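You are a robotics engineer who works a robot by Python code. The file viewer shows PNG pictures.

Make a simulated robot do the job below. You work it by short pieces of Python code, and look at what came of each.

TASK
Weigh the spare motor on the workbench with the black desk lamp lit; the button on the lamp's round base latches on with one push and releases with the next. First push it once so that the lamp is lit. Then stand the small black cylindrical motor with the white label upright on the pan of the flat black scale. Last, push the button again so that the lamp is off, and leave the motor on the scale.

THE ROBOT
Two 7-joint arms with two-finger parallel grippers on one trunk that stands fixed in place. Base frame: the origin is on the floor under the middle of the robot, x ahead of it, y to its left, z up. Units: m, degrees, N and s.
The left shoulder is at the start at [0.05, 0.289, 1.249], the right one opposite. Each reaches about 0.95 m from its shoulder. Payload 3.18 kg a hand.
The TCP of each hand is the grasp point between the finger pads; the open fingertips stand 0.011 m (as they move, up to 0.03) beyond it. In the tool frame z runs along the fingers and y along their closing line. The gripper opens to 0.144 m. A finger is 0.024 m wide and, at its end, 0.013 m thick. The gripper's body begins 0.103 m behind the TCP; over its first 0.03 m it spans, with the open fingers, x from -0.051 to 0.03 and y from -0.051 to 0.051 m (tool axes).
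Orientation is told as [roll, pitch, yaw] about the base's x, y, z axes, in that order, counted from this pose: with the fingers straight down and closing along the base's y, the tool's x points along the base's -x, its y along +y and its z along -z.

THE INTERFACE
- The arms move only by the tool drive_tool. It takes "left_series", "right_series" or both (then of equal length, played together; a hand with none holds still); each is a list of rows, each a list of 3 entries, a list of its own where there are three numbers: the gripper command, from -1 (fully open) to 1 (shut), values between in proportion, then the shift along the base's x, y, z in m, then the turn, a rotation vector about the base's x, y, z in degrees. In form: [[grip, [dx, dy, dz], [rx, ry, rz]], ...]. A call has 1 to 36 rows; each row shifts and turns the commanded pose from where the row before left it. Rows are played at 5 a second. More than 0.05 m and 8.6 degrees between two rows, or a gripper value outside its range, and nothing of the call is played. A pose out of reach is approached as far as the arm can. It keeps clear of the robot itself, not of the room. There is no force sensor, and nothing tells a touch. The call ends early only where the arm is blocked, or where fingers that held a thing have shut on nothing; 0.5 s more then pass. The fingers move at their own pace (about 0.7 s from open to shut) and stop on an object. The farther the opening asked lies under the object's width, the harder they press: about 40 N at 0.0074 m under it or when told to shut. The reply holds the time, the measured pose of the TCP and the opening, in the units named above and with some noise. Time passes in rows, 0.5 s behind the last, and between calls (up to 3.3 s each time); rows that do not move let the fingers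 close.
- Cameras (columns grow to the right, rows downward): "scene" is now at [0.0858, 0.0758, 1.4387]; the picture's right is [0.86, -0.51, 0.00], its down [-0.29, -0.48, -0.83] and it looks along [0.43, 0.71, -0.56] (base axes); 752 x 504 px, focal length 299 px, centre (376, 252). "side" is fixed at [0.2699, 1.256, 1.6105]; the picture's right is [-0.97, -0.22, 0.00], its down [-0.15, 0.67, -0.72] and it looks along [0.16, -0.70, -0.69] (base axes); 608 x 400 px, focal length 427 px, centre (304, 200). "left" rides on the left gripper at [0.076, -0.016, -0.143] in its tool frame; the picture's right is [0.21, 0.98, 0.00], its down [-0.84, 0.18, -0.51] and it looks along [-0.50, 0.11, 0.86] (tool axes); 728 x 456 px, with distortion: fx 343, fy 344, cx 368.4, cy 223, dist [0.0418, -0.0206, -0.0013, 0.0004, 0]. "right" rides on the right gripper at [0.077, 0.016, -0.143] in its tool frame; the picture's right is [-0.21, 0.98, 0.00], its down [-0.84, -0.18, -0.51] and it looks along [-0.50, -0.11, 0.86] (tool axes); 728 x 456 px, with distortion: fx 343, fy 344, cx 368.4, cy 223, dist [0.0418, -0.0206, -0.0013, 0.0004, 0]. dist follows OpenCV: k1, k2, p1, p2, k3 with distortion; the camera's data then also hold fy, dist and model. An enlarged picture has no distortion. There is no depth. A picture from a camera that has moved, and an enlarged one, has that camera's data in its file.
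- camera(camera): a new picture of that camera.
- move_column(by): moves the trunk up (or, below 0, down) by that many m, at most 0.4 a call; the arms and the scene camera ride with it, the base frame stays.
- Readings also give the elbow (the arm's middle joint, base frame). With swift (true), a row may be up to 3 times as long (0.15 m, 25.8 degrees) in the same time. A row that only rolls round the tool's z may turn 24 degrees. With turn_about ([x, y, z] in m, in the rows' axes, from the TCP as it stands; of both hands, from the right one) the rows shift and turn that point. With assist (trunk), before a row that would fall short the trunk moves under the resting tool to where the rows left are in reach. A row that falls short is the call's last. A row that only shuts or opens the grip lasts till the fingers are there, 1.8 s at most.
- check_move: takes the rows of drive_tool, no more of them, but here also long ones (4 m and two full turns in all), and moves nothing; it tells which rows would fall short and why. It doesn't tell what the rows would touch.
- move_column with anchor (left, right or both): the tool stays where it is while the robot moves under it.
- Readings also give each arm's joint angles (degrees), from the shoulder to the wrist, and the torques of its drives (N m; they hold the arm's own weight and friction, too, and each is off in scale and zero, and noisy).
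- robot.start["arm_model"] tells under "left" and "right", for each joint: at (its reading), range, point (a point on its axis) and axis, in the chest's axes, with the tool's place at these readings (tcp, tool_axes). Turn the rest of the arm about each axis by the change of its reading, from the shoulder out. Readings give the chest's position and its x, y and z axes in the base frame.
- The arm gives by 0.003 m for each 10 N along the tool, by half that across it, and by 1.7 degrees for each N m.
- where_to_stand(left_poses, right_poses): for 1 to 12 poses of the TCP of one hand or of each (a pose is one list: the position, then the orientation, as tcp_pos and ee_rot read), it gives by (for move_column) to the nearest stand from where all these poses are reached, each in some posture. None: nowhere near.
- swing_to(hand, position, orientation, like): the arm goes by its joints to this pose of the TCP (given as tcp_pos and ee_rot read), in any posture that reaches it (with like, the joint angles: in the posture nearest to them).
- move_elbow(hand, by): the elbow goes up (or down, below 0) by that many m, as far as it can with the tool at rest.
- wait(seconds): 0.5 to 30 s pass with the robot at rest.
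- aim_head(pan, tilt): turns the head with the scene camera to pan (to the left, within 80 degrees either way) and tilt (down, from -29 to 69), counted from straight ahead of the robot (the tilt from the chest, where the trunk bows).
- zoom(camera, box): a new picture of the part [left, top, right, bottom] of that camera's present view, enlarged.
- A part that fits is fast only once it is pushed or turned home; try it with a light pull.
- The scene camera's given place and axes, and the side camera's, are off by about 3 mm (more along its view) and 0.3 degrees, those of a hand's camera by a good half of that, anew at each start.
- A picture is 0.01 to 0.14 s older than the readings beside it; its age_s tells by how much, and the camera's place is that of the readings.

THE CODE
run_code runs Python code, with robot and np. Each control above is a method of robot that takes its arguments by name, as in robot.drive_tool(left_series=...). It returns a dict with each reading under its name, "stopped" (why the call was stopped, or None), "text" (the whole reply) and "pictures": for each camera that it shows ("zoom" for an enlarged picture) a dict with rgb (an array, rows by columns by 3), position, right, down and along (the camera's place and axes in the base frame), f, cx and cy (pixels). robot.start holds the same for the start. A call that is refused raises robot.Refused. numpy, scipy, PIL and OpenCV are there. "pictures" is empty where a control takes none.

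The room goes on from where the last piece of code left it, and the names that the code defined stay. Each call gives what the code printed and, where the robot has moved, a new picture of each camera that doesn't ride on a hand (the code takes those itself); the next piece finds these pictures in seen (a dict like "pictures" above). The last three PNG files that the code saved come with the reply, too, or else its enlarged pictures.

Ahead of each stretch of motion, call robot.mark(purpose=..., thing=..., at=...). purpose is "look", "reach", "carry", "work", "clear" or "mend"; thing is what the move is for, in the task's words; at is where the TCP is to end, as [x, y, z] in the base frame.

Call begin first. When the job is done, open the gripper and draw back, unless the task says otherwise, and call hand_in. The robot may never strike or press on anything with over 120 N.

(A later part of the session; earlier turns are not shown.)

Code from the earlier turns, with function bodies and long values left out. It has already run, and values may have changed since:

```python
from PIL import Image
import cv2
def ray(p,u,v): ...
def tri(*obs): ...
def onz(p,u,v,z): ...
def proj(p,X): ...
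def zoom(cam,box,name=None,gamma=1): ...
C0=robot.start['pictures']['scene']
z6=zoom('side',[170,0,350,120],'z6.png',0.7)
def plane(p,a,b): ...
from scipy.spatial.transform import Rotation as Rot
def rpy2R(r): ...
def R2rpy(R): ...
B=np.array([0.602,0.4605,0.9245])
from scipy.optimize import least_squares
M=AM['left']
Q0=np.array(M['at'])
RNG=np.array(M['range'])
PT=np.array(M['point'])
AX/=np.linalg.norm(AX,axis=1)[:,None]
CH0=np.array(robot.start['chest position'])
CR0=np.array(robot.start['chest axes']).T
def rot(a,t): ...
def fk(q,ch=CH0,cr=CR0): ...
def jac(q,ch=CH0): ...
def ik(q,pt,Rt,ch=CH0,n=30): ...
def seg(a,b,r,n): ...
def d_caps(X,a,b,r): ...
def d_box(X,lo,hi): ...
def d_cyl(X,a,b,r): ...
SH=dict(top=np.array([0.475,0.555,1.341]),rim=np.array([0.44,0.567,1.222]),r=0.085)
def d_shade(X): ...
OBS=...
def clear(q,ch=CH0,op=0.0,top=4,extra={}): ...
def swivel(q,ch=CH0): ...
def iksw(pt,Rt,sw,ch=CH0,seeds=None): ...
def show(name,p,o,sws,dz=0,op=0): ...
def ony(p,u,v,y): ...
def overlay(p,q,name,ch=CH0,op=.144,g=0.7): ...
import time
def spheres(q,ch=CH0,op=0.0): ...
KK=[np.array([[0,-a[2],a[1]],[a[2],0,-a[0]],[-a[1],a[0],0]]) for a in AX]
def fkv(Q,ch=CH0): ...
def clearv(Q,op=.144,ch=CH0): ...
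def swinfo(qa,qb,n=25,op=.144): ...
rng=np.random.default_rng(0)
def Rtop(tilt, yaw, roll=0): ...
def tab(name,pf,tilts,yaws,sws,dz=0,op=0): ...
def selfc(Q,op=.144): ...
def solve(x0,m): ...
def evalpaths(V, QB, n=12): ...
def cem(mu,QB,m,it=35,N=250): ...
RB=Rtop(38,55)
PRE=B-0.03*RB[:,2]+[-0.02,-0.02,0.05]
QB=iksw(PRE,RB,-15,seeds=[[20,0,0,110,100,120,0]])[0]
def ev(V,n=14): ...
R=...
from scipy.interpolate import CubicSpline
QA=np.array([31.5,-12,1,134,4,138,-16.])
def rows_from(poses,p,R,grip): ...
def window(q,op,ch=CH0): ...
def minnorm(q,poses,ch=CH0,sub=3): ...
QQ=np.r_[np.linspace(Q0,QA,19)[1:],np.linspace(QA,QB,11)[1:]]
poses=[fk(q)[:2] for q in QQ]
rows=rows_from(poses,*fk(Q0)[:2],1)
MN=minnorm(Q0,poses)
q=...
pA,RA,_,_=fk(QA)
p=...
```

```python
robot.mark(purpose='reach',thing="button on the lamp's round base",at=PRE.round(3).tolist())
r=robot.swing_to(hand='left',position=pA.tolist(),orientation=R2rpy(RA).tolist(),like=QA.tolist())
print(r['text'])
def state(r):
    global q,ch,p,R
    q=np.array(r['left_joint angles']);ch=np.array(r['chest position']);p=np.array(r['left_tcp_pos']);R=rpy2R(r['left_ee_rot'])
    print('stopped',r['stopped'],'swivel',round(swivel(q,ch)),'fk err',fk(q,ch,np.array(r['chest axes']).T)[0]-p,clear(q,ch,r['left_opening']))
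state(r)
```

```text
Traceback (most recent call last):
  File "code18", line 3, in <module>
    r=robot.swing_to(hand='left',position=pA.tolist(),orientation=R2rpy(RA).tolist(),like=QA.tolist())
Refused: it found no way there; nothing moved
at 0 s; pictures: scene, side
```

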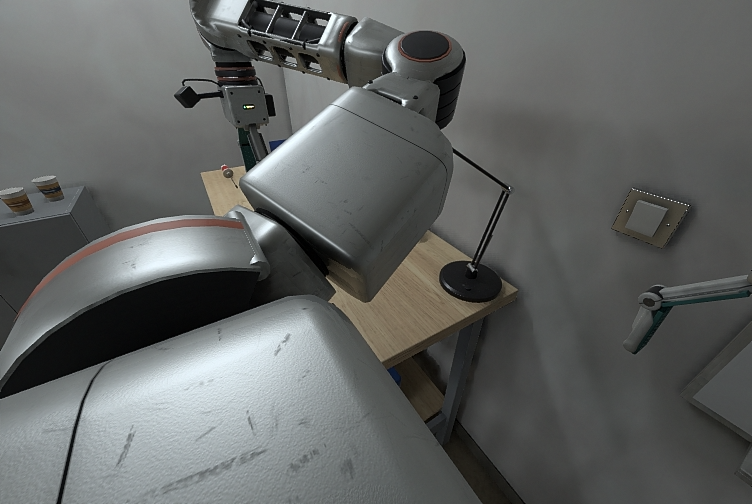

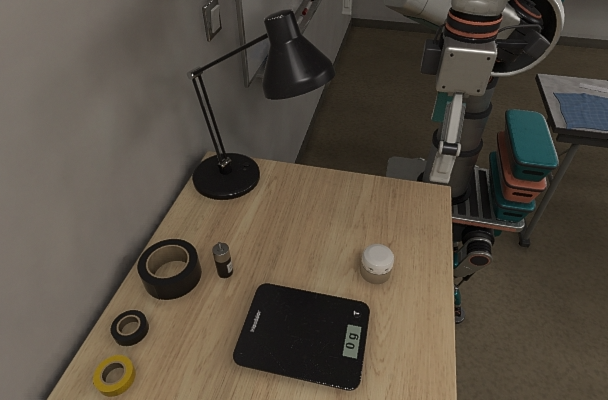

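```python
def jacv(Q,ch=CH0):
    n=len(Q);R=np.tile(CR0,(n,1,1));t=np.tile(ch,(n,1));P=[];A=[]
    for i in range(7):
        P.append(R@PT[i]+t);A.append(R@AX[i]);th=np.radians(Q[:,i]-Q0[i])[:,None,None]
        Ri=np.eye(3)+np.sin(th)*KK[i]+(1-np.cos(th))*(KK[i]@KK[i]);t=t+np.einsum('nij,nj->ni',R,PT[i]-Ri@PT[i]);R=R@Ri
    p=R@np.array(M['tcp'])+t;P=np.stack(P,1);A=np.stack(A,1)
    return np.concatenate([np.cross(A,p[:,None]-P),A],2).transpose(0,2,1)
def armc(P,dsw):
    u=P[:,5]-P[:,1];u/=np.linalg.norm(u,axis=1)[:,None];Rm=Rot.from_rotvec(u*np.radians(dsw)).as_matrix()
    P=P[:,1,None]+np.einsum('nij,nkj->nki',Rm,P-P[:,1,None])
    X=np.concatenate([P[:,2,None]+(P[:,3]-P[:,2])[:,None]*np.linspace(0,1,5)[None,2:,None],P[:,4,None]+(P[:,5]-P[:,4])[:,None]*np.linspace(0,1,6)[None,:5,None]],1);r=np.r_[0.09,0.07,0.075,[.052]*5]
    return np.min([OBS[k](X.reshape(-1,3)).reshape(len(P),-1)-r for k in('shade','bench','jar')],0).min(1)
def trajopt(Qi,ops,m=0.05,mr=0.025,wn=1.5,ch=CH0,nfev=25,dsw=12):
    qa,qb=Qi[0],Qi[-1];n=len(Qi)
    lo=RNG[:,0]+10;hi=RNG[:,1]-10;hi[5]=142;lo[1]=-15;hi[3]=135
    def resb(Xs):
        N=len(Xs);Q=np.concatenate([np.tile(qa,(N,1,1)),Xs.reshape(N,-1,7),np.tile(qb,(N,1,1))],1)
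        Qm=(Q[:,1:]+Q[:,:-1])/2;Qall=np.concatenate([Q,Qm],1);F=Qall.reshape(-1,7)
        c,p,R,P=clearv(F,ops,ch);sc=selfc(F,ops);cr=np.minimum(armc(P,dsw),armc(P,-dsw))
        p=p.reshape(N,-1,3)[:,:n];R=R.reshape(N,-1,9)[:,:n]
        J=jacv(Qm.reshape(-1,7),ch);nv=np.stack([(-1)**i*np.linalg.det(np.delete(J,i,2)) for i in range(7)],1);nv/=np.linalg.norm(nv,axis=1)[:,None]
        dq=np.radians(np.diff(Q,axis=1));f=lambda a:a.reshape(N,-1)
        return np.concatenate([f(dq*0.25),f(np.diff(dq,axis=1)*0.6),f(np.diff(p,axis=1)*1.5),f(np.diff(p,2,axis=1)*3),f(np.diff(R,axis=1)*0.25),f((nv.reshape(N,-1,7)*dq).sum(2)*wn),
            f(np.maximum(m-c,0)*8),f(np.maximum(.06-sc,0)*8),f(np.maximum(mr-cr,0)*8),f(np.maximum(lo-Q,0)*.05),f(np.maximum(Q-hi,0)*.05)],1)
    def jc(x):
        F=resb(np.vstack([x,x+0.02*np.eye(len(x))]));return ((F[1:]-F[0])/0.02).T
    r=least_squares(lambda x:resb(x[None])[0],Qi[1:-1].ravel(),jac=jc,max_nfev=nfev,x_scale=10.)
    return np.vstack([qa,r.x.reshape(-1,7),qb]),r.cost
def report(Q,op,ch=CH0):
    MN=minnorm(Q[0],[fk(x,ch)[:2] for x in Q],ch)
    for x,m_ in zip(Q,MN):
        p,R,P,_=fk(x,ch);print('  ',x.round(0).astype(int),p.round(2),R[:,2].round(2),P[5].round(2),round(swivel(x,ch)),round(swivel(m_,ch)),clear(x,ch,op=op,top=1),selfc(x[None],op).round(2))
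t0=time.time()
T1,c=trajopt(np.r_[np.linspace(Q0,QA,9),np.linspace(QA,QB,6)[1:]],0.03,nfev=40);print(c,time.time()-t0);report(T1,.03)
Vb=np.array([[85,2,71,134,59,125,1],[50,-5,70,125,110,95,-50.]])
T2,c=trajopt(np.r_[np.linspace(Q0,Vb[0],5),np.linspace(Vb[0],Vb[1],6)[1:],np.linspace(Vb[1],QB,5)[1:]],0.03,nfev=40);print(c,time.time()-t0);report(T2,.03)
```

```text
0.16353287734566263 4.0771164894104
   [115  16  66 103  19 125  10] [0.19 0.7  1.23] [ 0.  0. -1.] [0.19 0.7  1.48] -98 -98 [(0.085, 'upper', 'shade')] [0.17]
   [107  10  59 109  18 126  10] [0.19 0.67 1.24] [-0.1   0.1  -0.99] [0.21 0.64 1.49] -87 -89 [(0.081, 'upper', 'shade')] [0.16]
   [ 99   5  52 115  17 127   9] [0.19 0.64 1.26] [-0.21  0.21 -0.95] [0.24 0.59 1.5 ] -74 -79 [(0.082, 'fore', 'shade')] [0.15]
   [ 89   0  45 120  17 127   8] [0.2  0.61 1.26] [-0.31  0.33 -0.89] [0.27 0.53 1.49] -60 -68 [(0.082, 'fore', 'shade')] [0.13]
   [ 79  -4  37 125  17 127   7] [0.21 0.58 1.26] [-0.4   0.45 -0.8 ] [0.31 0.47 1.46] -46 -56 [(0.076, 'upper', 'rhand')] [0.12]
   [ 67  -9  29 130  17 126   6] [0.22 0.55 1.25] [-0.45  0.57 -0.68] [0.34 0.41 1.42] -34 -47 [(0.062, 'upper', 'rhand')] [0.1]
   [ 54 -13  20 133  18 126   5] [0.24 0.53 1.23] [-0.46  0.69 -0.56] [0.36 0.36 1.37] -26 -38 [(0.061, 'wrist', 'shade')] [0.1]
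   [ 42 -15  12 135  20 127   3] [0.26 0.51 1.21] [-0.42  0.79 -0.45] [0.37 0.31 1.32] -20 -29 [(0.051, 'f1', 'shade')] [0.09]
   [ 31 -16   6 135  25 128   1] [0.29 0.5  1.17] [-0.32  0.87 -0.38] [0.37 0.28 1.27] -16 -25 [(0.043, 'f1', 'shade')] [0.1]
   [ 26 -15   3 134  34 129  -4] [0.34 0.49 1.14] [-0.17  0.9  -0.4 ] [0.38 0.26 1.24] -15 -24 [(0.048, 'f1', 'shade')] [0.12]
   [ 25 -15   3 131  45 130 -10] [0.39 0.48 1.11] [-0.02  0.88 -0.47] [0.4  0.26 1.22] -15 -24 [(0.068, 'f1', 'shade')] [0.13]
   [ 26 -15   5 126  57 132 -16] [0.45 0.47 1.07] [ 0.13  0.81 -0.58] [0.42 0.27 1.21] -16 -25 [(0.061, 'cam', 'shade')] [0.15]
   [ 28 -14   7 121  70 133 -23] [0.51 0.45 1.03] [ 0.26  0.68 -0.69] [0.45 0.28 1.21] -16 -26 [(0.058, 'cam', 'shade')] [0.16]
   [ 31 -11  10 114  86 135 -29] [0.57 0.43 1.  ] [ 0.35  0.5  -0.79] [0.48 0.3  1.2 ] -15 -27 [(0.064, 'f1', 'larm1')] [0.17]
0.20810474696926207 8.725849866867065
   [115  16  66 103  19 125  10] [0.19 0.7  1.23] [ 0.  0. -1.] [0.19 0.7  1.48] -98 -98 [(0.085, 'upper', 'shade')] [0.17]
   [107  10  63 114  26 126  12] [0.21 0.67 1.21] [ 0.05  0.1  -0.99] [0.2  0.64 1.46] -90 -91 [(0.08, 'upper', 'shade')] [0.16]
   [ 98   4  61 124  34 128  13] [0.23 0.64 1.18] [ 0.1   0.22 -0.97] [0.21 0.59 1.43] -82 -83 [(0.068, 'fore', 'shade')] [0.14]
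   [ 87  -1  61 132  43 131  15] [0.26 0.63 1.15] [ 0.13  0.33 -0.94] [0.22 0.55 1.39] -73 -75 [(0.054, 'fore', 'shade')] [0.13]
   [ 75  -3  62 136  55 134  16] [0.28 0.64 1.11] [ 0.16  0.41 -0.9 ] [0.24 0.53 1.34] -63 -67 [(0.042, 'fore', 'shade')] [0.12]
   [ 61  -3  64 137  69 138  18] [0.29 0.65 1.06] [ 0.19  0.45 -0.87] [0.25 0.54 1.28] -54 -59 [(0.042, 'fore', 'shade')] [0.12]
   [ 49  -4  65 136  84 140  18] [0.32 0.66 1.02] [ 0.26  0.47 -0.85] [0.25 0.54 1.23] -45 -53 [(0.048, 'wrist', 'shade')] [0.12]
   [ 39  -6  63 136  97 138  15] [0.35 0.64 0.99] [ 0.34  0.46 -0.82] [0.26 0.53 1.2 ] -37 -49 [(0.049, 'wrist', 'shade')] [0.12]
   [ 32  -8  57 136 105 136   8] [0.38 0.62 0.98] [ 0.41  0.44 -0.8 ] [0.28 0.51 1.18] -32 -46 [(0.047, 'wrist', 'shade')] [0.12]
   [ 27  -9  48 136 109 136  -1] [0.42 0.58 0.98] [ 0.46  0.41 -0.79] [0.3  0.48 1.18] -26 -44 [(0.043, 'wrist', 'shade')] [0.12]
   [ 22 -10  38 136 108 136 -11] [0.45 0.53 0.98] [ 0.48  0.39 -0.79] [0.33 0.44 1.18] -22 -42 [(0.044, 'wrist', 'shade')] [0.12]
   [ 22 -11  27 132 102 136 -18] [0.48 0.49 0.98] [ 0.46  0.38 -0.8 ] [0.37 0.39 1.18] -19 -36 [(0.052, 'wrist', 'shade')] [0.13]
   [ 25 -11  18 124  94 136 -24] [0.52 0.45 0.97] [ 0.4   0.41 -0.82] [0.42 0.35 1.18] -17 -32 [(0.04, 'cam', 'shade')] [0.15]
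   [ 31 -11  10 114  86 135 -29] [0.57 0.43 1.  ] [ 0.35  0.5  -0.79] [0.48 0.3  1.2 ] -15 -30 [(0.064, 'f1', 'larm1')] [0.17]
at 0 s; pictures: none, as the robot has not moved
```

```python
def resample(T,ch=CH0,dmax=0.04,amax=7.5):
    cs=CubicSpline(np.arange(len(T)),T);s=np.linspace(0,len(T)-1,400);p,R,_=fkv(cs(s),ch)
    d=np.maximum(np.linalg.norm(np.diff(p,axis=0),axis=1)/dmax,np.degrees(Rot.from_matrix(R[1:]@R[:-1].transpose(0,2,1)).magnitude())/amax)
    c=np.r_[0,np.cumsum(d)];n=int(np.ceil(c[-1]));return cs(np.interp(np.linspace(0,c[-1],n+1),c,s))
QQ=resample(T1)[1:];poses=[fk(x)[:2] for x in QQ]
p=np.array(robot.start['left_tcp_pos']);R=rpy2R(robot.start['left_ee_rot'])
rows=rows_from(poses,p,R,1);print(len(rows),robot.check_move(left_series=rows)['text'])
MN=minnorm(Q0,poses)
for i,(x,m) in enumerate(zip(QQ,MN)): print(i+1,round(swivel(x)),round(swivel(m)),m.round(0),window(x,0.03),clear(m,op=.03,top=1),proj(C0,fk(m)[2][[3,5]]).round(0).tolist())
```

```text
23 every row is in reach
1 -89 -91 [110.  10.  61. 108.  19. 123.  12.] feas -165..-67 safe (-166, -71) min -0.004 [(0.092, 'upper', 'shade')] [[451.0, 103.0], [243.0, 6.0]]
2 -78 -83 [105.   5.  57. 113.  19. 121.  14.] feas -166..-58 safe (-167, -62) min -0.002 [(0.092, 'fore', 'shade')] [[477.0, 130.0], [266.0, -2.0]]
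3 -68 -74 [ 99.  -0.  52. 117.  19. 119.  16.] feas -162..-48 safe (-162, -48) min 0.011 [(0.1, 'fore', 'shade')] [[500.0, 163.0], [295.0, -2.0]]
4 -58 -66 [ 92.  -5.  48. 121.  19. 117.  17.] feas -161..-38 safe (-161, -38) min -0.000 [(0.075, 'upper', 'rhand')] [[518.0, 200.0], [327.0, 6.0]]
5 -48 -58 [ 85. -10.  43. 125.  20. 115.  18.] feas -82..-29 safe (-69, -29) min -0.028 [(0.043, 'upper', 'rhand')] [[531.0, 240.0], [360.0, 23.0]]
6 -40 -51 [ 78. -15.  39. 128.  21. 113.  19.] feas -60..-20 safe (-52, -21) min -0.021 [(0.013, 'upper', 'rhand')] [[539.0, 283.0], [391.0, 46.0]]
7 -33 -45 [ 71. -19.  35. 130.  22. 111.  21.] feas -48..-13 safe (-40, -14) min -0.018 [(-0.003, 'upper', 'rhand')] [[541.0, 327.0], [419.0, 74.0]]
8 -27 -41 [ 63. -23.  31. 133.  23. 109.  21.] feas -38..-8 safe (-39, -9) min 0.012 [(-0.001, 'upper', 'rhand')] [[539.0, 371.0], [442.0, 105.0]]
9 -23 -34 [ 54. -23.  24. 134.  24. 112.  17.] feas -30..-4 safe (-31, -5) min 0.055 [(0.037, 'upper', 'rhand')] [[517.0, 405.0], [461.0, 136.0]]
10 -20 -30 [ 46. -23.  18. 135.  25. 114.  15.] feas -27..-2 safe (-28, -2) min 0.052 [(0.052, 'f1', 'shade')] [[496.0, 434.0], [476.0, 166.0]]
11 -18 -27 [ 39. -23.  14. 136.  27. 115.  12.] feas -25..0 safe (-26, 0) min 0.048 [(0.046, 'f1', 'shade')] [[477.0, 459.0], [486.0, 193.0]]
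12 -17 -25 [ 33. -23.  10. 135.  30. 116.  10.] feas -23..0 safe (-24, 1) min 0.046 [(0.043, 'f1', 'shade')] [[461.0, 478.0], [493.0, 215.0]]
13 -16 -24 [ 29. -23.   9. 135.  34. 116.   8.] feas -23..1 safe (-23, 1) min 0.047 [(0.043, 'f1', 'shade')] [[450.0, 492.0], [498.0, 232.0]]
14 -15 -24 [ 27. -23.   8. 134.  38. 116.   5.] feas -22..0 safe (-23, 0) min 0.051 [(0.048, 'f1', 'shade')] [[442.0, 500.0], [501.0, 242.0]]
15 -15 -24 [ 26. -23.   7. 133.  43. 116.   2.] feas -22..0 safe (-23, 0) min 0.053 [(0.055, 'f1', 'shade')] [[439.0, 504.0], [505.0, 248.0]]
16 -15 -24 [ 25. -23.   8. 131.  48. 117.  -1.] feas -22..0 safe (-23, 0) min 0.053 [(0.065, 'f1', 'shade')] [[438.0, 505.0], [509.0, 251.0]]
17 -15 -24 [ 26. -23.   8. 129.  53. 117.  -5.] feas -23..0 safe (-23, 0) min 0.052 [(0.068, 'fore', 'rhand')] [[438.0, 504.0], [512.0, 251.0]]
18 -16 -25 [ 26. -23.   9. 127.  59. 118.  -9.] feas -23..-1 safe (-24, -1) min 0.058 [(0.064, 'cam', 'shade')] [[440.0, 501.0], [515.0, 251.0]]
19 -16 -25 [ 27. -23.  11. 125.  64. 118. -12.] feas -24..0 safe (-24, -1) min 0.053 [(0.057, 'cam', 'shade')] [[443.0, 497.0], [518.0, 249.0]]
20 -16 -26 [ 29. -23.  12. 123.  70. 119. -16.] feas -24..0 safe (-24, 0) min 0.046 [(0.056, 'cam', 'shade')] [[446.0, 491.0], [520.0, 247.0]]
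21 -16 -26 [ 30. -22.  14. 120.  75. 120. -20.] feas -24..2 safe (-25, 2) min 0.036 [(0.06, 'cam', 'shade')] [[449.0, 484.0], [521.0, 244.0]]
22 -15 -27 [ 31. -22.  16. 117.  81. 121. -24.] feas -25..1 safe (-25, 2) min 0.034 [(0.069, 'cam', 'shade')] [[451.0, 476.0], [521.0, 241.0]]
23 -15 -27 [ 33. -21.  18. 114.  86. 122. -28.] feas -25..5 safe (-26, 5) min 0.018 [(0.064, 'f1', 'larm1')] [[454.0, 467.0], [521.0, 238.0]]
at 0 s; pictures: scene, side
```

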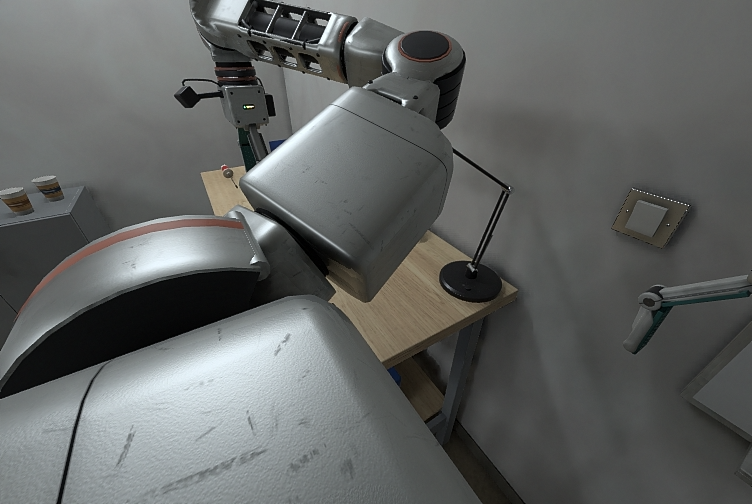

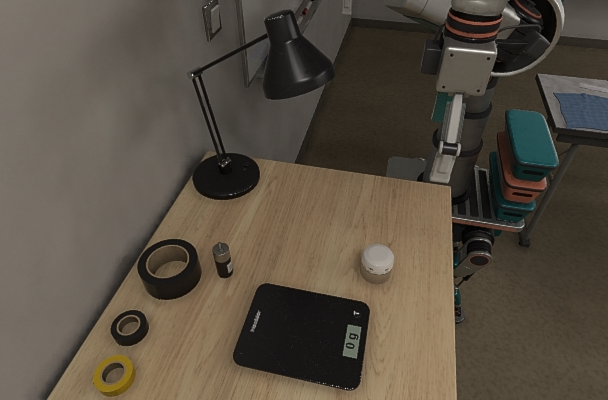

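```python
def state(r):
    global q,ch,p,R
    q=np.array(r['left_joint angles']);ch=np.array(r['chest position']);p=np.array(r['left_tcp_pos']);R=rpy2R(r['left_ee_rot'])
    print(r['text'])
    f=fk(q,ch,np.array(r['chest axes']).T)
    print('stopped',r['stopped'],'swivel',round(swivel(q,ch)),'fk err',f[0]-p,np.degrees(Rot.from_matrix(f[1]@R.T).magnitude()).round(2),clear(q,ch,r['left_opening']))
robot.mark(purpose='reach',thing="button on the lamp's round base",at=PRE.round(3).tolist())
r=robot.drive_tool(left_series=rows[:5]);state(r)
print(QQ[4].round(0),MN[4].round(0))
L1=robot.camera(camera='left')['pictures']['left'];Image.fromarray(L1['rgb']).save('left1.png')
z11=zoom('scene',[330,90,490,210],'z11.png',0.7)
```

```text
t: 1.6
left_tcp_pos: [0.2057, 0.5852, 1.2612]
left_ee_rot: [28.7, 22.7, 6.3]
left_opening: 0.0
left_joint angles: [85.1, -9.7, 43.4, 124.5, 20.4, 115.2, 18.0]
left_joint torques: [22.28, -0.08, -8.43, -2.84, -0.23, -0.5, 0.18]
left_elbow: [0.4143, 0.2489, 1.2405]
right_tcp_pos: [0.4173, 0.0284, 1.1971]
right_ee_rot: [0.0, 0.0, -0.1]
right_opening: 0.1441
right_joint angles: [128.3, 6.3, -101.3, 93.6, -82.7, 99.6, -129.7]
right_joint torques: [15.8, 6.99, 8.37, -4.71, -0.09, 0.08, -0.3]
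right_elbow: [0.343, -0.2977, 1.469]
left joints allow a turn about the tool's z of: [20.0, -200.0]
trunk travel left (down, up): [-0.328, 0.042]
chest position: [0.0299, 0.001, 1.2481]
chest axes: [[1.0, 0.0, -0.0006], [0.0, 1.0, -0.0003], [0.0006, 0.0003, 1.0]]
head pan, tilt: [59.0, 34.2]
stopped None swivel -57 fk err [ 0.0001  0.0014 -0.0008] 0.18 [(0.044, 'upper', 'rhand'), (0.09, 'wrist', 'shade'), (0.111, 'fore', 'shade'), (0.117, 'f2', 'shade')]
[ 80.  -4.  38. 125.  17. 127.   7.] [ 85. -10.  43. 125.  20. 115.  18.]
at 2 s; pictures: scene, side, left1.png, z11.png
```

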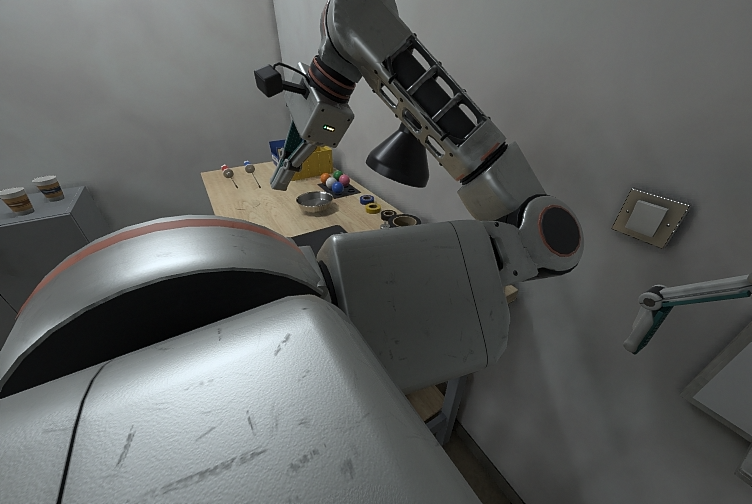

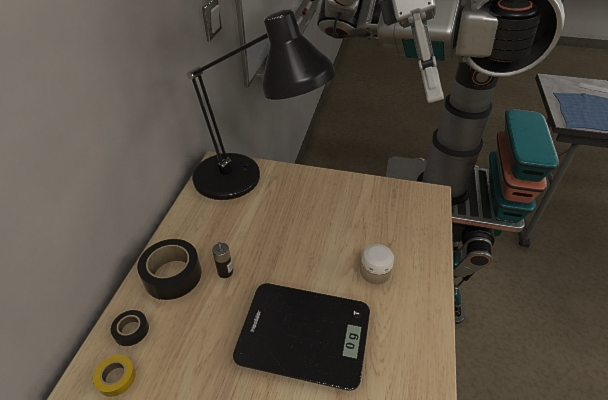

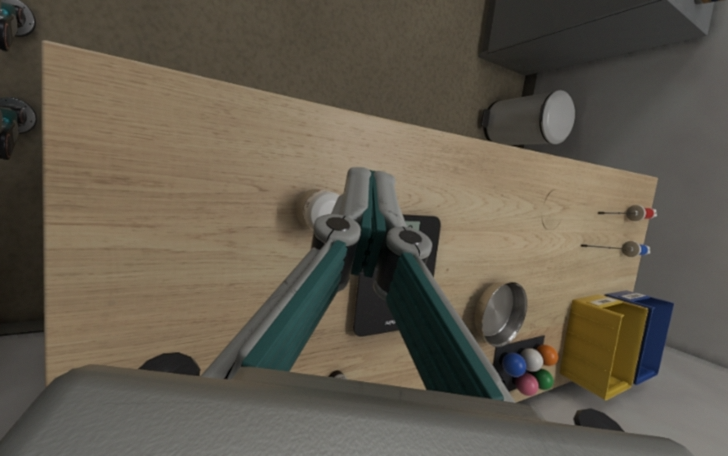

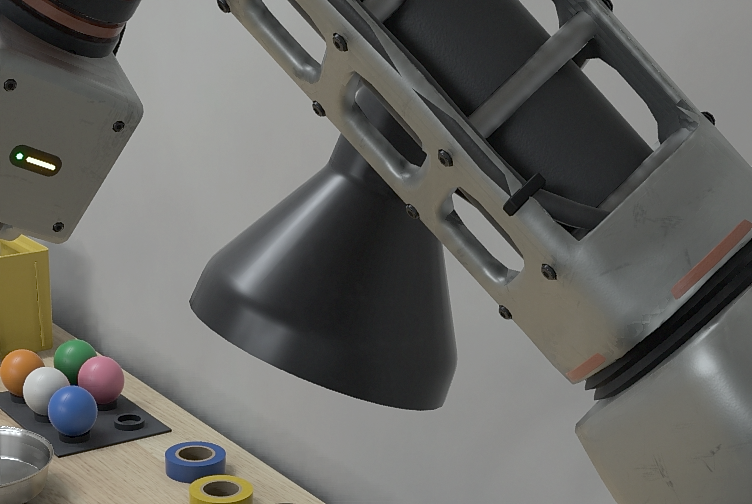

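```python
pts_s=[(191,305),(220,337),(260,362),(310,384),(370,403),(420,410),(443,406)]
pts_d=[(320,320),(350,332),(400,327),(450,313),(500,293),(540,268),(556,245)]
def circ(x,n=400):
    c=x[:3];u=np.array([x[3],x[4],1]);u/=np.linalg.norm(u);e1=np.cross(u,[0,1,0]);e1/=np.linalg.norm(e1);e2=np.cross(u,e1);t=np.linspace(0,6.283,n)[:,None]
    return c+x[5]*(np.cos(t)*e1+np.sin(t)*e2)
def rs(x):
    C=circ(x,2000);return np.r_[[np.linalg.norm(proj(z11,C)-a,axis=1).min() for a in pts_s],[np.linalg.norm(proj(z6,C)-a,axis=1).min() for a in pts_d]]
f=least_squares(rs,[0.435,0.575,1.228,0.28,-0.1,0.07],diff_step=1e-3);print(f.x,f.fun)
z12=zoom('side',[385,30,475,110],'z12.png',0.8)
z13=zoom('scene',[245,135,335,200],'z13.png',0.8)
z14=zoom('left',[300,150,440,290],'z14.png',0.8)
def drawtool(z,name,p,R,g=0.8,tip=0.03):
    im=np.ascontiguousarray((255*(z['rgb']/255.)**g).astype(np.uint8))
    for zz,col in((0,(0,255,0)),(tip,(255,0,0))):
        X=p+np.array([[-.012,-.013,zz],[.012,-.013,zz],[.012,.013,zz],[-.012,.013,zz]])@R.T
        cv2.polylines(im,[proj(z,X).round().astype(np.int32)],True,col,1)
    Image.fromarray(im).save(name)
drawtool(z12,'z12.png',p,R);drawtool(z13,'z13.png',p,R);drawtool(z14,'z14.png',p,R)
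```

```text
[ 0.4342  0.5726  1.2276  0.3317 -0.1633  0.0673] [2.5397 2.3002 1.7422 0.2216 1.1192 1.5273 0.1464 0.1838 1.2512 0.8084
 0.8349 2.0005 3.9517 1.5191]
at 2 s; pictures: z12.png, z13.png, z14.png
```

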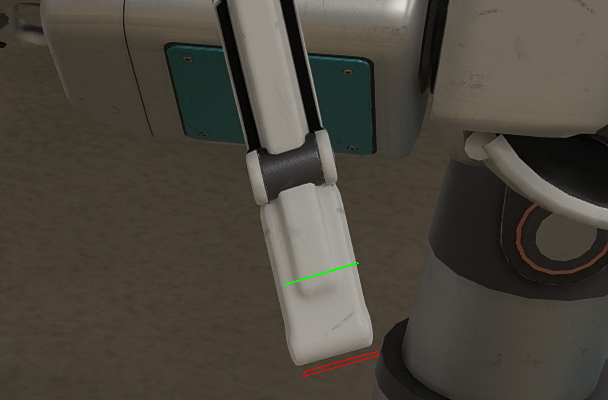

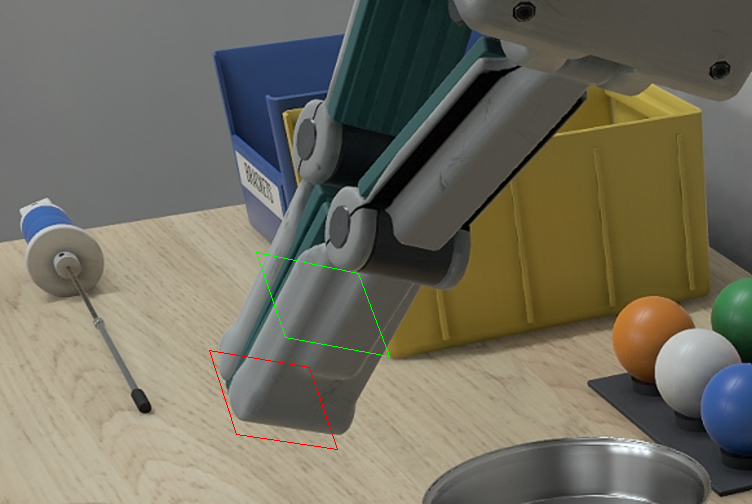

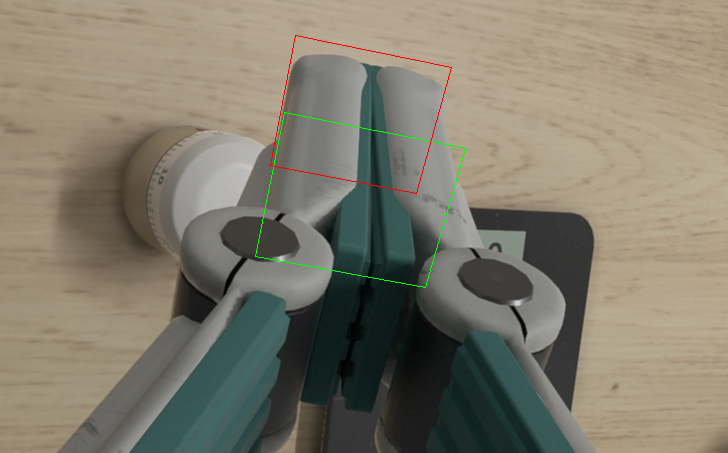

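```python
SH['rim']=np.array([0.4345,0.572,1.226]);SH['top']=np.array([0.473,0.557,1.343]);SH['r']=0.074
def tipoff(R): return R@np.array([-0.009,0,0.0245])+[0,0,-0.003]
RB=Rtop(36,50)
PRE=B-tipoff(RB)+[0,0,0.025]
QB=iksw(PRE,RB,-22,seeds=[[20,0,0,110,100,120,0]])[0];print(PRE,QB,clear(QB))
Qi=np.vstack([q,T1[5:-1],QB]);Qi=CubicSpline(np.linspace(0,1,len(Qi)),Qi)(np.linspace(0,1,13))
T3,c=trajopt(Qi,0.0,m=0.042,mr=0.01,wn=6,nfev=80);print(c);report(T3,0)
```

```text
[0.5974 0.455  0.9776] [ 33.8643 -13.3707  19.9485 108.5034  96.4746 122.5308 -29.6066] [(0.026, 'f1', 'larm1'), (0.03, 'f2', 'larm1'), (0.063, 'cam', 'larm2'), (0.072, 'cam', 'larm1')]
0.11509753699340615
   [ 85 -10  43 124  20 115  18] [0.21 0.59 1.26] [-0.39  0.44 -0.81] [0.3  0.48 1.46] -57 -57 [(0.044, 'upper', 'rhand')] [0.13]
   [ 71 -11  36 128  25 116  28] [0.22 0.58 1.25] [-0.44  0.57 -0.69] [0.33 0.43 1.42] -44 -44 [(0.041, 'upper', 'rhand')] [0.12]
   [ 58 -13  28 132  28 117  36] [0.25 0.56 1.23] [-0.44  0.7  -0.57] [0.36 0.39 1.37] -33 -33 [(0.046, 'wrist', 'shade')] [0.1]
   [ 46 -15  20 134  32 117  41] [0.27 0.55 1.21] [-0.39  0.81 -0.45] [0.37 0.35 1.32] -25 -26 [(0.042, 'wrist', 'shade')] [0.09]
   [ 34 -15  13 135  37 116  45] [0.3  0.54 1.19] [-0.3   0.89 -0.35] [0.37 0.31 1.28] -20 -21 [(0.039, 'f1', 'shade')] [0.09]
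   [ 26 -15   8 135  43 115  44] [0.33 0.52 1.16] [-0.17  0.94 -0.3 ] [0.37 0.29 1.24] -17 -18 [(0.035, 'f1', 'shade')] [0.09]
   [ 22 -15   5 135  51 114  40] [0.37 0.51 1.14] [-0.03  0.95 -0.32] [0.38 0.28 1.22] -16 -17 [(0.042, 'f1', 'shade')] [0.11]
   [ 20 -15   5 134  61 114  33] [0.41 0.51 1.11] [ 0.11  0.92 -0.38] [0.38 0.28 1.2 ] -16 -17 [(0.057, 'f1', 'shade')] [0.13]
   [ 20 -15   7 132  71 113  24] [0.45 0.5  1.08] [ 0.23  0.87 -0.45] [0.39 0.28 1.19] -16 -18 [(0.079, 'f1', 'shade')] [0.13]
   [ 21 -15   9 129  79 114  13] [0.48 0.49 1.05] [ 0.31  0.79 -0.53] [0.41 0.29 1.19] -17 -19 [(0.061, 'cam', 'shade')] [0.14]
   [ 24 -15  12 124  86 115  -1] [0.52 0.48 1.03] [ 0.36  0.69 -0.62] [0.43 0.3  1.18] -19 -21 [(0.051, 'cam', 'shade')] [0.15]
   [ 29 -15  16 117  92 118 -15] [0.56 0.47 1.  ] [ 0.38  0.58 -0.72] [0.46 0.32 1.18] -21 -22 [(0.056, 'f1', 'larm1')] [0.17]
   [ 34 -13  20 109  96 123 -30] [0.6  0.46 0.98] [ 0.38  0.45 -0.81] [0.5  0.34 1.18] -22 -24 [(0.026, 'f1', 'larm1')] [0.18]
at 2 s; pictures: none, as the robot has not moved
```

```python
MOT=np.array([0.5455,0.7767,0.898])
def lin(pa,Ra,pb,Rb,n):
    rv=Rot.from_matrix(Rb@Ra.T).as_rotvec()
    return [(pa+(pb-pa)*s,Rot.from_rotvec(rv*s).as_matrix()@Ra) for s in np.arange(1,n+1)/n]
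def spline(keys,dmax=0.035,amax=7):
    from scipy.interpolate import PchipInterpolator
    P=np.array([k[0] for k in keys],float);R0_=keys[0][1];V=np.array([Rot.from_matrix(k[1]@R0_.T).as_rotvec() for k in keys])
    d=np.maximum(np.linalg.norm(np.diff(P,axis=0),axis=1)/dmax,np.degrees(np.linalg.norm(np.diff(V,axis=0),axis=1))/amax);t=np.r_[0,np.cumsum(d)]
    cs=PchipInterpolator(t,np.c_[P,V]);n=int(np.ceil(t[-1]*1.1))
    return [(x[:3],Rot.from_rotvec(x[3:]).as_matrix()@R0_) for x in cs(np.linspace(0,t[-1],n+1)[1:])]
def sim(q,poses,op,every=1,ch_=None,extra={}):
    ch_=ch if ch_ is None else ch_
    MN=minnorm(q,poses,ch_)
    for i,(m,(pp,RR)) in enumerate(zip(MN,poses)):
        if i%every==0 or i==len(MN)-1: print(i+1,m.round(0).astype(int),pp.round(3),round(swivel(m,ch_)),clear(m,ch_,op,3,extra),'' if np.linalg.norm(fk(m,ch_)[0]-pp)<.001 else 'SHORT')
    return MN[-1]
for tm,ym,ts,ys in((45,20,45,45),(48,25,48,30)):
    RM=Rtop(tm,ym);G=MOT+[0,0,0.052]
    print('to motor');qm=sim(QB,spline([(PRE,RB),(np.array([0.50,0.50,0.99]),Rtop(45,40)),(np.array([0.465,0.64,0.99]),Rtop(48,28)),(G-0.07*RM[:,2],RM),(G,RM)]),0.06)
    RS=Rtop(ts,ys);PS=np.array([0.37,0.879,0.97])
    print('to scale');qs=sim(qm,spline([(G,RM),(G+[-0.02,0.01,0.045],RM),(PS+[0.01,-0.005,0.028],RS),(PS,RS)]),0.033,2)
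```

```text
to motor
1 [ 28 -14  20 118  99 122 -34] [0.563 0.463 0.982] -21 [(0.044, 'f1', 'larm1'), (0.068, 'cam', 'shade'), (0.079, 'f2', 'larm1')] 
2 [ 24 -13  21 126 104 121 -39] [0.533 0.475 0.987] -20 [(0.046, 'cam', 'shade'), (0.064, 'f1', 'larm1'), (0.083, 'wrist', 'shade')] 
3 [ 20 -12  23 131 109 121 -43] [0.51  0.49  0.989] -19 [(0.033, 'cam', 'shade'), (0.076, 'wrist', 'shade'), (0.083, 'f1', 'larm1')] 
4 [ 18  -9  26 134 116 121 -46] [0.496 0.507 0.99 ] -17 [(0.026, 'cam', 'shade'), (0.068, 'wrist', 'shade'), (0.079, 'upper', 'bench')] 
5 [ 17  -6  31 134 123 122 -49] [0.485 0.531 0.99 ] -14 [(0.03, 'cam', 'shade'), (0.056, 'upper', 'bench'), (0.058, 'fore', 'bench')] 
6 [ 17  -2  37 134 131 122 -52] [0.476 0.562 0.99 ] -12 [(0.03, 'upper', 'bench'), (0.037, 'fore', 'bench'), (0.038, 'cam', 'shade')] 
7 [ 17   1  42 132 139 122 -56] [0.469 0.594 0.99 ] -10 [(0.004, 'upper', 'bench'), (0.026, 'fore', 'bench'), (0.045, 'cam', 'shade')] 
8 [ 17   5  47 128 145 121 -59] [0.465 0.626 0.99 ] -9 [(-0.021, 'upper', 'bench'), (0.027, 'fore', 'bench'), (0.049, 'wrist', 'shade')] 
9 [ 18   9  50 123 150 121 -62] [0.466 0.656 0.99 ] -8 [(-0.043, 'upper', 'bench'), (0.031, 'fore', 'bench'), (0.05, 'wrist', 'shade')] 
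10 [ 20  14  52 117 154 121 -66] [0.471 0.69  0.993] -7 [(-0.045, 'upper', 'bench'), (0.04, 'fore', 'bench'), (0.05, 'wrist', 'shade')] 
11 [ 22  20  53 109 157 121 -68] [0.48  0.723 0.996] -7 [(-0.028, 'upper', 'bench'), (0.051, 'wrist', 'shade'), (0.053, 'fore', 'bench')] 
12 [ 25  23  53 102 158 120 -70] [0.491 0.749 0.999] -7 [(-0.012, 'upper', 'bench'), (0.055, 'wrist', 'shade'), (0.063, 'fore', 'shade')] 
13 [ 27  25  53  98 159 118 -71] [0.504 0.764 0.998] -8 [(-0.001, 'upper', 'bench'), (0.056, 'wrist', 'shade'), (0.064, 'fore', 'shade')] 
14 [ 30  23  53  93 159 112 -71] [0.522 0.773 0.979] -11 [(0.003, 'upper', 'bench'), (0.054, 'f1', 'tape'), (0.059, 'f2', 'tape')] 
15 [ 32  21  54  87 160 105 -70] [0.546 0.777 0.95 ] -15 [(0.006, 'upper', 'bench'), (0.03, 'f1', 'tape'), (0.033, 'f2', 'tape')] 
to scale
1 [ 32  25  53  89 159 111 -70] [0.534 0.782 0.985] -12 [(0.014, 'upper', 'bench'), (0.04, 'f1', 'tape'), (0.045, 'f2', 'tape')] 
3 [ 29  27  56  92 158 114 -70] [0.493 0.806 0.997] -11 [(0.011, 'upper', 'bench'), (0.073, 'f1', 'tape'), (0.078, 'fore', 'jar')] 
5 [ 27  27  61  97 153 113 -64] [0.429 0.845 0.998] -12 [(0.003, 'upper', 'bench'), (0.072, 'fore', 'jar'), (0.075, 'fore', 'bench')] 
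7 [ 26  28  65  98 150 112 -62] [0.38  0.874 0.998] -13 [(0.002, 'upper', 'bench'), (0.067, 'fore', 'jar'), (0.074, 'fore', 'bench')] 
8 [ 25  26  69  97 152 108 -63] [0.37  0.879 0.97 ] -15 [(-0.006, 'upper', 'bench'), (0.056, 'fore', 'jar'), (0.058, 'fore', 'bench')] 
to motor
1 [ 28 -14  20 118 100 122 -35] [0.561 0.463 0.983] -21 [(0.045, 'f1', 'larm1'), (0.067, 'cam', 'shade'), (0.08, 'f2', 'larm1')] 
2 [ 23 -13  21 126 104 121 -39] [0.53  0.476 0.987] -20 [(0.044, 'cam', 'shade'), (0.066, 'f1', 'larm1'), (0.082, 'wrist', 'shade')] 
3 [ 20 -11  24 132 110 121 -43] [0.506 0.493 0.99 ] -18 [(0.031, 'cam', 'shade'), (0.074, 'wrist', 'shade'), (0.085, 'f1', 'larm1')] 
4 [ 18  -9  27 134 117 121 -47] [0.493 0.512 0.99 ] -16 [(0.026, 'cam', 'shade'), (0.066, 'wrist', 'shade'), (0.074, 'upper', 'bench')] 
5 [ 17  -5  33 134 126 122 -50] [0.482 0.54  0.99 ] -14 [(0.032, 'cam', 'shade'), (0.048, 'upper', 'bench'), (0.05, 'fore', 'bench')] 
6 [ 16  -1  39 133 135 122 -54] [0.473 0.573 0.99 ] -11 [(0.019, 'upper', 'bench'), (0.031, 'fore', 'bench'), (0.041, 'cam', 'shade')] 
7 [ 17   3  45 130 142 122 -58] [0.467 0.608 0.99 ] -10 [(-0.009, 'upper', 'bench'), (0.026, 'fore', 'bench'), (0.048, 'cam', 'shade')] 
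8 [ 18   7  49 126 148 121 -61] [0.465 0.64  0.99 ] -9 [(-0.031, 'upper', 'bench'), (0.028, 'fore', 'bench'), (0.05, 'wrist', 'shade')] 
9 [ 19  11  52 121 151 120 -63] [0.468 0.674 0.991] -9 [(-0.046, 'upper', 'bench'), (0.034, 'fore', 'bench'), (0.051, 'wrist', 'shade')] 
10 [ 22  15  54 114 154 118 -65] [0.477 0.709 0.994] -9 [(-0.039, 'upper', 'bench'), (0.043, 'fore', 'bench'), (0.052, 'wrist', 'shade')] 
11 [ 25  18  55 107 156 116 -66] [0.488 0.739 0.996] -11 [(-0.025, 'upper', 'bench'), (0.053, 'fore', 'bench'), (0.053, 'wrist', 'shade')] 
12 [ 27  20  55 102 157 113 -67] [0.501 0.758 0.996] -12 [(-0.014, 'upper', 'bench'), (0.054, 'wrist', 'shade'), (0.06, 'fore', 'bench')] 
13 [ 30  19  55  97 158 107 -67] [0.521 0.77  0.979] -15 [(-0.007, 'upper', 'bench'), (0.053, 'f1', 'tape'), (0.058, 'fore', 'bench')] 
14 [ 33  17  56  90 159  99 -66] [0.546 0.777 0.95 ] -19 [(-0.002, 'upper', 'bench'), (0.026, 'f1', 'tape'), (0.036, 'f2', 'tape')] 
to scale
1 [ 33  21  54  93 157 106 -66] [0.534 0.782 0.985] -16 [(0.005, 'upper', 'bench'), (0.038, 'f1', 'tape'), (0.047, 'f2', 'tape')] 
3 [ 30  24  58  95 159 110 -69] [0.493 0.806 0.997] -13 [(0.004, 'upper', 'bench'), (0.071, 'fore', 'bench'), (0.072, 'f1', 'tape')] 
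5 [ 25  28  64  95 162 113 -72] [0.429 0.845 0.998] -12 [(0.003, 'upper', 'bench'), (0.062, 'fore', 'jar'), (0.071, 'fore', 'bench')] 
7 [ 22  31  70  94 164 115 -75] [0.38  0.874 0.998] -11 [(0.005, 'upper', 'bench'), (0.056, 'fore', 'jar'), (0.072, 'fore', 'bench')] 
8 [ 23  29  74  92 164 112 -79] [0.37  0.879 0.97 ] -14 [(-0.001, 'upper', 'bench'), (0.047, 'fore', 'jar'), (0.058, 'fore', 'bench')]
at 2 s; pictures: none, as the robot has not moved
```

```python
def trajopt2(Qi,ops,pe,Re,m=0.04,wn=8,ch=CH0,nfev=80,q2lo=-18):
    qa=Qi[0];n=len(Qi)
    lo=RNG[:,0]+10;hi=RNG[:,1]-10;hi[5]=142;lo[1]=q2lo;hi[3]=136
    def resb(Xs):
        N=len(Xs);Q=np.concatenate([np.tile(qa,(N,1,1)),Xs.reshape(N,-1,7)],1)
        Qm=(Q[:,1:]+Q[:,:-1])/2;Qall=np.concatenate([Q,Qm],1);F=Qall.reshape(-1,7)
        c,p,R,P=clearv(F,ops,ch);sc=selfc(F,ops);cr=armc(P,0)
        p=p.reshape(N,-1,3)[:,:n];R=R.reshape(N,-1,9)[:,:n]
        J=jacv(Qm.reshape(-1,7),ch);nv=np.stack([(-1)**i*np.linalg.det(np.delete(J,i,2)) for i in range(7)],1);nv/=np.linalg.norm(nv,axis=1)[:,None]
        dq=np.radians(np.diff(Q,axis=1));f=lambda a:a.reshape(N,-1)
        return np.concatenate([f(dq*0.25),f(np.diff(dq,axis=1)*0.6),f(np.diff(p,axis=1)*1.5),f(np.diff(p,2,axis=1)*3),f(np.diff(R,axis=1)*0.25),f((nv.reshape(N,-1,7)*dq).sum(2)*wn),
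            f(np.maximum(m-c,0)*8),f(np.maximum(.06-sc,0)*8),f(np.maximum(m-cr,0)*8),f(np.maximum(lo-Q,0)*.05),f(np.maximum(Q-hi,0)*.05),(p[:,-1]-pe)*100,(R[:,-1]-Re.ravel())*20],1)
    def jc(x):
        F=resb(np.vstack([x,x+0.005*np.eye(len(x))]));return ((F[1:]-F[0])/0.005).T
    r=least_squares(lambda x:resb(x[None])[0],Qi[1:].ravel(),jac=jc,max_nfev=nfev,x_scale=10.)
    return np.vstack([qa,r.x.reshape(-1,7)]),r.cost
RM=Rtop(45,20);G=MOT+[0,0,0.052];PG=G-0.07*RM[:,2]
QM=iksw(PG,RM,-40,seeds=[[45,14,69,95,140,106,-89]])[0];print(QM)
res={}
for roll in(0,-90,90):
    Rb=Rtop(36,50,roll);s=iksw(PRE,Rb,-27,seeds=[QB])
    print(roll,s)
    if not s or s[0][6]<-60:continue
    T,c=trajopt2(np.linspace(s[0],QM,10),0.05,PG,RM,nfev=120);print(c);report(T,.05);res[roll]=T
```

```text
[ 48.0992  12.9195  68.3828  99.0314 131.9737 123.8779 -99.0283]
0 [array([ 35.3621, -17.0025,  23.4604, 108.5029,  95.862 , 118.1656,
       -30.2093])]
0.5561671140541641
   [ 35 -17  23 109  96 118 -30] [0.6  0.46 0.98] [ 0.38  0.45 -0.81] [0.5  0.34 1.18] -27 -27 [(0.028, 'f1', 'larm1')] [0.18]
   [ 35 -16  28 110  95 120 -40] [0.57 0.49 0.96] [ 0.31  0.45 -0.84] [0.49 0.38 1.17] -28 -27 [(0.024, 'f1', 'larm1')] [0.18]
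   [ 37 -11  33 108  97 121 -48] [0.56 0.54 0.96] [ 0.29  0.45 -0.85] [0.49 0.42 1.17] -28 -26 [(0.032, 'f1', 'larm1')] [0.18]
   [ 38  -7  38 104 102 121 -55] [0.55 0.57 0.93] [ 0.27  0.4  -0.88] [0.49 0.47 1.15] -27 -25 [(0.006, 'wrist', 'shade')] [0.19]
   [ 38  -2  44 102 108 123 -63] [0.54 0.61 0.93] [ 0.31  0.33 -0.89] [0.46 0.53 1.15] -28 -25 [(-0.001, 'wrist', 'shade')] [0.19]
   [ 40   2  49 102 113 124 -69] [0.53 0.65 0.93] [ 0.36  0.29 -0.89] [0.44 0.58 1.15] -29 -24 [(0.006, 'wrist', 'shade')] [0.19]
   [ 40   5  53 100 119 125 -76] [0.52 0.67 0.94] [ 0.42  0.25 -0.87] [0.42 0.61 1.16] -29 -24 [(0.015, 'wrist', 'shade')] [0.19]
   [ 41   9  57  99 125 126 -82] [0.52 0.7  0.95] [ 0.5   0.22 -0.83] [0.39 0.65 1.16] -30 -24 [(0.022, 'wrist', 'shade')] [0.19]
   [ 42  13  61  99 131 126 -88] [0.51 0.73 0.98] [ 0.59  0.23 -0.77] [0.36 0.68 1.18] -31 -25 [(0.028, 'upper', 'bench')] [0.19]
   [ 43  15  64  99 138 124 -93] [0.5  0.76 1.  ] [ 0.66  0.24 -0.71] [0.33 0.7  1.18] -32 -27 [(0.031, 'upper', 'bench')] [0.19]
-90 [array([ 35.3497, -17.0082,  23.4548, 108.5122,  95.8625, 118.1633,
        59.7958])]
0.5911569735185879
   [ 35 -17  23 109  96 118  60] [0.6  0.46 0.98] [ 0.38  0.45 -0.81] [0.5  0.34 1.18] -27 -27 [(0.005, 'f1', 'larm1')] [0.18]
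   [ 37 -16  30 111  88 124  39] [0.55 0.5  0.98] [ 0.27  0.47 -0.84] [0.48 0.38 1.19] -30 -29 [(0.051, 'f1', 'larm1')] [0.18]
   [ 40 -15  35 109  82 126  18] [0.52 0.53 0.97] [ 0.15  0.48 -0.87] [0.48 0.41 1.19] -32 -31 [(0.037, 'wrist', 'shade')] [0.18]
   [ 41 -13  40 105  79 126  -2] [0.5  0.56 0.94] [ 0.04  0.45 -0.89] [0.49 0.45 1.17] -34 -34 [(0.015, 'wrist', 'shade')] [0.18]
   [ 43  -9  49 103  83 128 -21] [0.47 0.6  0.92] [ 0.02  0.36 -0.93] [0.47 0.51 1.15] -37 -36 [(-0.007, 'wrist', 'shade')] [0.19]
   [ 46  -3  55 103  88 130 -39] [0.46 0.65 0.92] [ 0.1   0.3  -0.95] [0.44 0.57 1.16] -38 -38 [(-0.001, 'wrist', 'shade')] [0.19]
   [ 47   2  59 102  95 131 -55] [0.46 0.68 0.93] [ 0.21  0.26 -0.94] [0.41 0.61 1.17] -39 -39 [(0.006, 'wrist', 'shade')] [0.19]
   [ 47   6  62 101 107 130 -69] [0.48 0.71 0.94] [ 0.36  0.24 -0.9 ] [0.39 0.65 1.17] -38 -38 [(0.016, 'wrist', 'shade')] [0.19]
   [ 46  10  64 100 121 128 -82] [0.49 0.73 0.96] [ 0.52  0.23 -0.83] [0.36 0.68 1.17] -37 -37 [(0.034, 'wrist', 'shade')] [0.19]
   [ 45  14  66  99 135 124 -96] [0.5  0.76 1.  ] [ 0.66  0.24 -0.71] [0.33 0.7  1.18] -36 -36 [(0.04, 'upper', 'bench')] [0.19]
90 [array([  35.3663,  -17.0048,   23.4552,  108.4907,   95.8603,  118.1607,
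       -120.1964])]
at 2 s; pictures: none, as the robot has not moved
```

```python
T4,c=trajopt2(T3,0.0,PRE,RB,m=0.04,wn=8,ch=ch,nfev=100,q2lo=-19);print(c)
QQ=resample(T4,ch)[1:];poses=[fk(x,ch)[:2] for x in QQ];poses[-1]=(PRE,RB)
sim(q,poses,0.0)
rows=rows_from(poses,p,R,1);print(len(rows),max(np.linalg.norm(r_[1]) for r_ in rows),max(np.linalg.norm(r_[2]) for r_ in rows),robot.check_move(left_series=rows)['text'])
```

```text
0.10415196252225947
1 [ 77 -11  40 127  23 116  24] [0.218 0.583 1.251] -49 [(0.038, 'upper', 'rhand'), (0.074, 'wrist', 'shade'), (0.106, 'f2', 'shade')] 
2 [ 68 -13  35 129  26 116  29] [0.234 0.576 1.239] -42 [(0.039, 'upper', 'rhand'), (0.055, 'wrist', 'shade'), (0.085, 'f1', 'shade')] 
3 [ 59 -15  29 132  30 116  34] [0.253 0.564 1.224] -35 [(0.043, 'wrist', 'shade'), (0.054, 'upper', 'rhand'), (0.064, 'f1', 'shade')] 
4 [ 49 -17  23 134  33 116  38] [0.275 0.55  1.207] -30 [(0.041, 'wrist', 'shade'), (0.049, 'f1', 'shade'), (0.078, 'f2', 'shade')] 
5 [ 41 -19  18 136  37 116  40] [0.297 0.537 1.19 ] -26 [(0.039, 'f1', 'shade'), (0.046, 'wrist', 'shade'), (0.08, 'f2', 'shade')] 
6 [ 34 -20  13 136  41 115  42] [0.319 0.526 1.173] -23 [(0.034, 'f1', 'shade'), (0.053, 'wrist', 'shade'), (0.081, 'f2', 'shade')] 
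7 [ 29 -20  10 136  45 115  41] [0.341 0.517 1.156] -22 [(0.034, 'f1', 'shade'), (0.06, 'wrist', 'shade'), (0.085, 'f2', 'shade')] 
8 [ 26 -19   8 136  50 114  40] [0.362 0.51  1.14 ] -21 [(0.04, 'f1', 'shade'), (0.066, 'wrist', 'shade'), (0.089, 'fore', 'rhand')] 
9 [ 23 -19   7 135  55 113  37] [0.383 0.504 1.124] -20 [(0.048, 'f1', 'shade'), (0.072, 'wrist', 'shade'), (0.088, 'wrist', 'rhand')] 
10 [ 22 -19   7 135  60 113  34] [0.403 0.499 1.109] -20 [(0.058, 'f1', 'shade'), (0.077, 'wrist', 'shade'), (0.086, 'wrist', 'rhand')] 
11 [ 21 -19   7 133  65 112  30] [0.423 0.494 1.094] -20 [(0.07, 'f1', 'shade'), (0.081, 'wrist', 'shade'), (0.086, 'wrist', 'rhand')] 
12 [ 21 -18   7 132  69 112  26] [0.442 0.49  1.081] -20 [(0.082, 'f1', 'shade'), (0.085, 'wrist', 'shade'), (0.088, 'wrist', 'rhand')] 
13 [ 21 -18   8 131  73 112  21] [0.461 0.485 1.067] -20 [(0.08, 'cam', 'shade'), (0.089, 'wrist', 'shade'), (0.091, 'wrist', 'rhand')] 
14 [ 22 -18  10 129  77 112  15] [0.479 0.481 1.055] -21 [(0.07, 'cam', 'shade'), (0.092, 'wrist', 'shade'), (0.095, 'wrist', 'rhand')] 
15 [ 23 -18  11 127  81 112   9] [0.497 0.477 1.042] -21 [(0.061, 'cam', 'shade'), (0.096, 'wrist', 'shade'), (0.101, 'wrist', 'rhand')] 
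16 [ 24 -18  13 124  84 113   3] [0.514 0.473 1.031] -22 [(0.056, 'cam', 'shade'), (0.1, 'wrist', 'shade'), (0.102, 'f1', 'larm1')] 
17 [ 26 -18  15 122  87 114  -3] [0.532 0.469 1.019] -23 [(0.055, 'cam', 'shade'), (0.084, 'f1', 'larm1'), (0.097, 'f2', 'larm1')] 
18 [ 28 -18  16 119  89 115 -10] [0.548 0.465 1.008] -23 [(0.058, 'cam', 'shade'), (0.067, 'f1', 'larm1'), (0.079, 'f2', 'larm1')] 
19 [ 30 -17  18 116  92 117 -17] [0.565 0.462 0.998] -24 [(0.051, 'f1', 'larm1'), (0.062, 'f2', 'larm1'), (0.067, 'cam', 'shade')] 
20 [ 32 -17  20 112  94 118 -23] [0.581 0.458 0.987] -25 [(0.037, 'f1', 'larm1'), (0.045, 'f2', 'larm1'), (0.078, 'cam', 'larm2')] 
21 [ 35 -16  22 108  96 120 -30] [0.597 0.455 0.978] -25 [(0.026, 'f1', 'larm1'), (0.03, 'f2', 'larm1'), (0.063, 'cam', 'larm2')] 
21 0.03087813426294978 7.230645377433455 every row is in reach
at 2 s; pictures: scene, side
```

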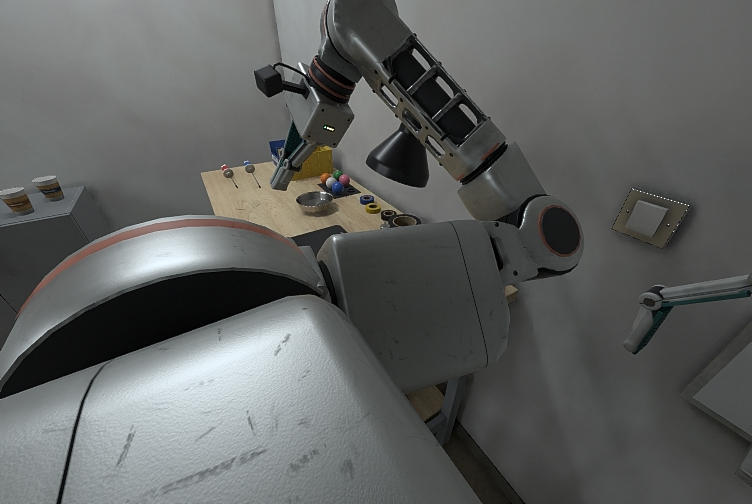

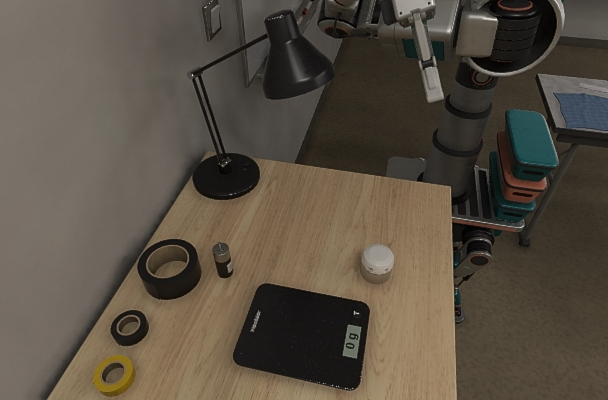

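```python
robot.mark(purpose='reach',thing="button on the lamp's round base",at=PRE.round(3).tolist())
r=robot.drive_tool(left_series=rows);state(r)
L2=robot.camera(camera='left')['pictures']['left'];Image.fromarray(L2['rgb']).save('left2.png')
print(proj(L2,B))
z15=zoom('side',[200,125,300,195],'z15.png',0.6)
z16=zoom('left',[280,90,460,230],'z16.png',0.6)
print(proj(z15,B),proj(z16,B))
```

```text
t: 7.2
left_tcp_pos: [0.5967, 0.4559, 0.9768]
left_ee_rot: [-0.2, 35.9, -129.7]
left_opening: 0.0
left_joint angles: [30.2, 1.4, 7.3, 108.3, 99.9, 138.3, -25.8]
left_joint torques: [24.51, 3.59, -1.53, 8.9, -0.36, -0.45, 0.12]
left_elbow: [0.2576, 0.3015, 0.9507]
right_tcp_pos: [0.4176, 0.0281, 1.197]
right_ee_rot: [0.0, 0.0, -0.1]
right_opening: 0.1435
right_joint angles: [128.3, 6.3, -101.3, 93.6, -82.7, 99.5, -129.6]
right_joint torques: [16.45, 6.09, 8.58, -4.88, -0.05, 0.18, -0.31]
right_elbow: [0.3388, -0.2978, 1.4669]
left joints allow a turn about the tool's z of: [210.0, -80.0]
trunk travel left (down, up): [-0.328, 0.042]
chest position: [0.0301, 0.0005, 1.2486]
chest axes: [[1.0, 0.0, -0.0007], [0.0, 1.0, 0.0001], [0.0007, -0.0001, 1.0]]
head pan, tilt: [59.0, 34.2]
stopped None swivel -2 fk err [ 0.0001 -0.0006 -0.0003] 0.13 [(0.026, 'f1', 'larm1'), (0.03, 'f2', 'larm1'), (0.034, 'upper', 'bench'), (0.064, 'cam', 'larm2')]
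[359.463  211.2538]
[286.7954 221.7853] [329.49   392.1238]
at 7 s; pictures: scene, side, left2.png, z15.png, z16.png
```

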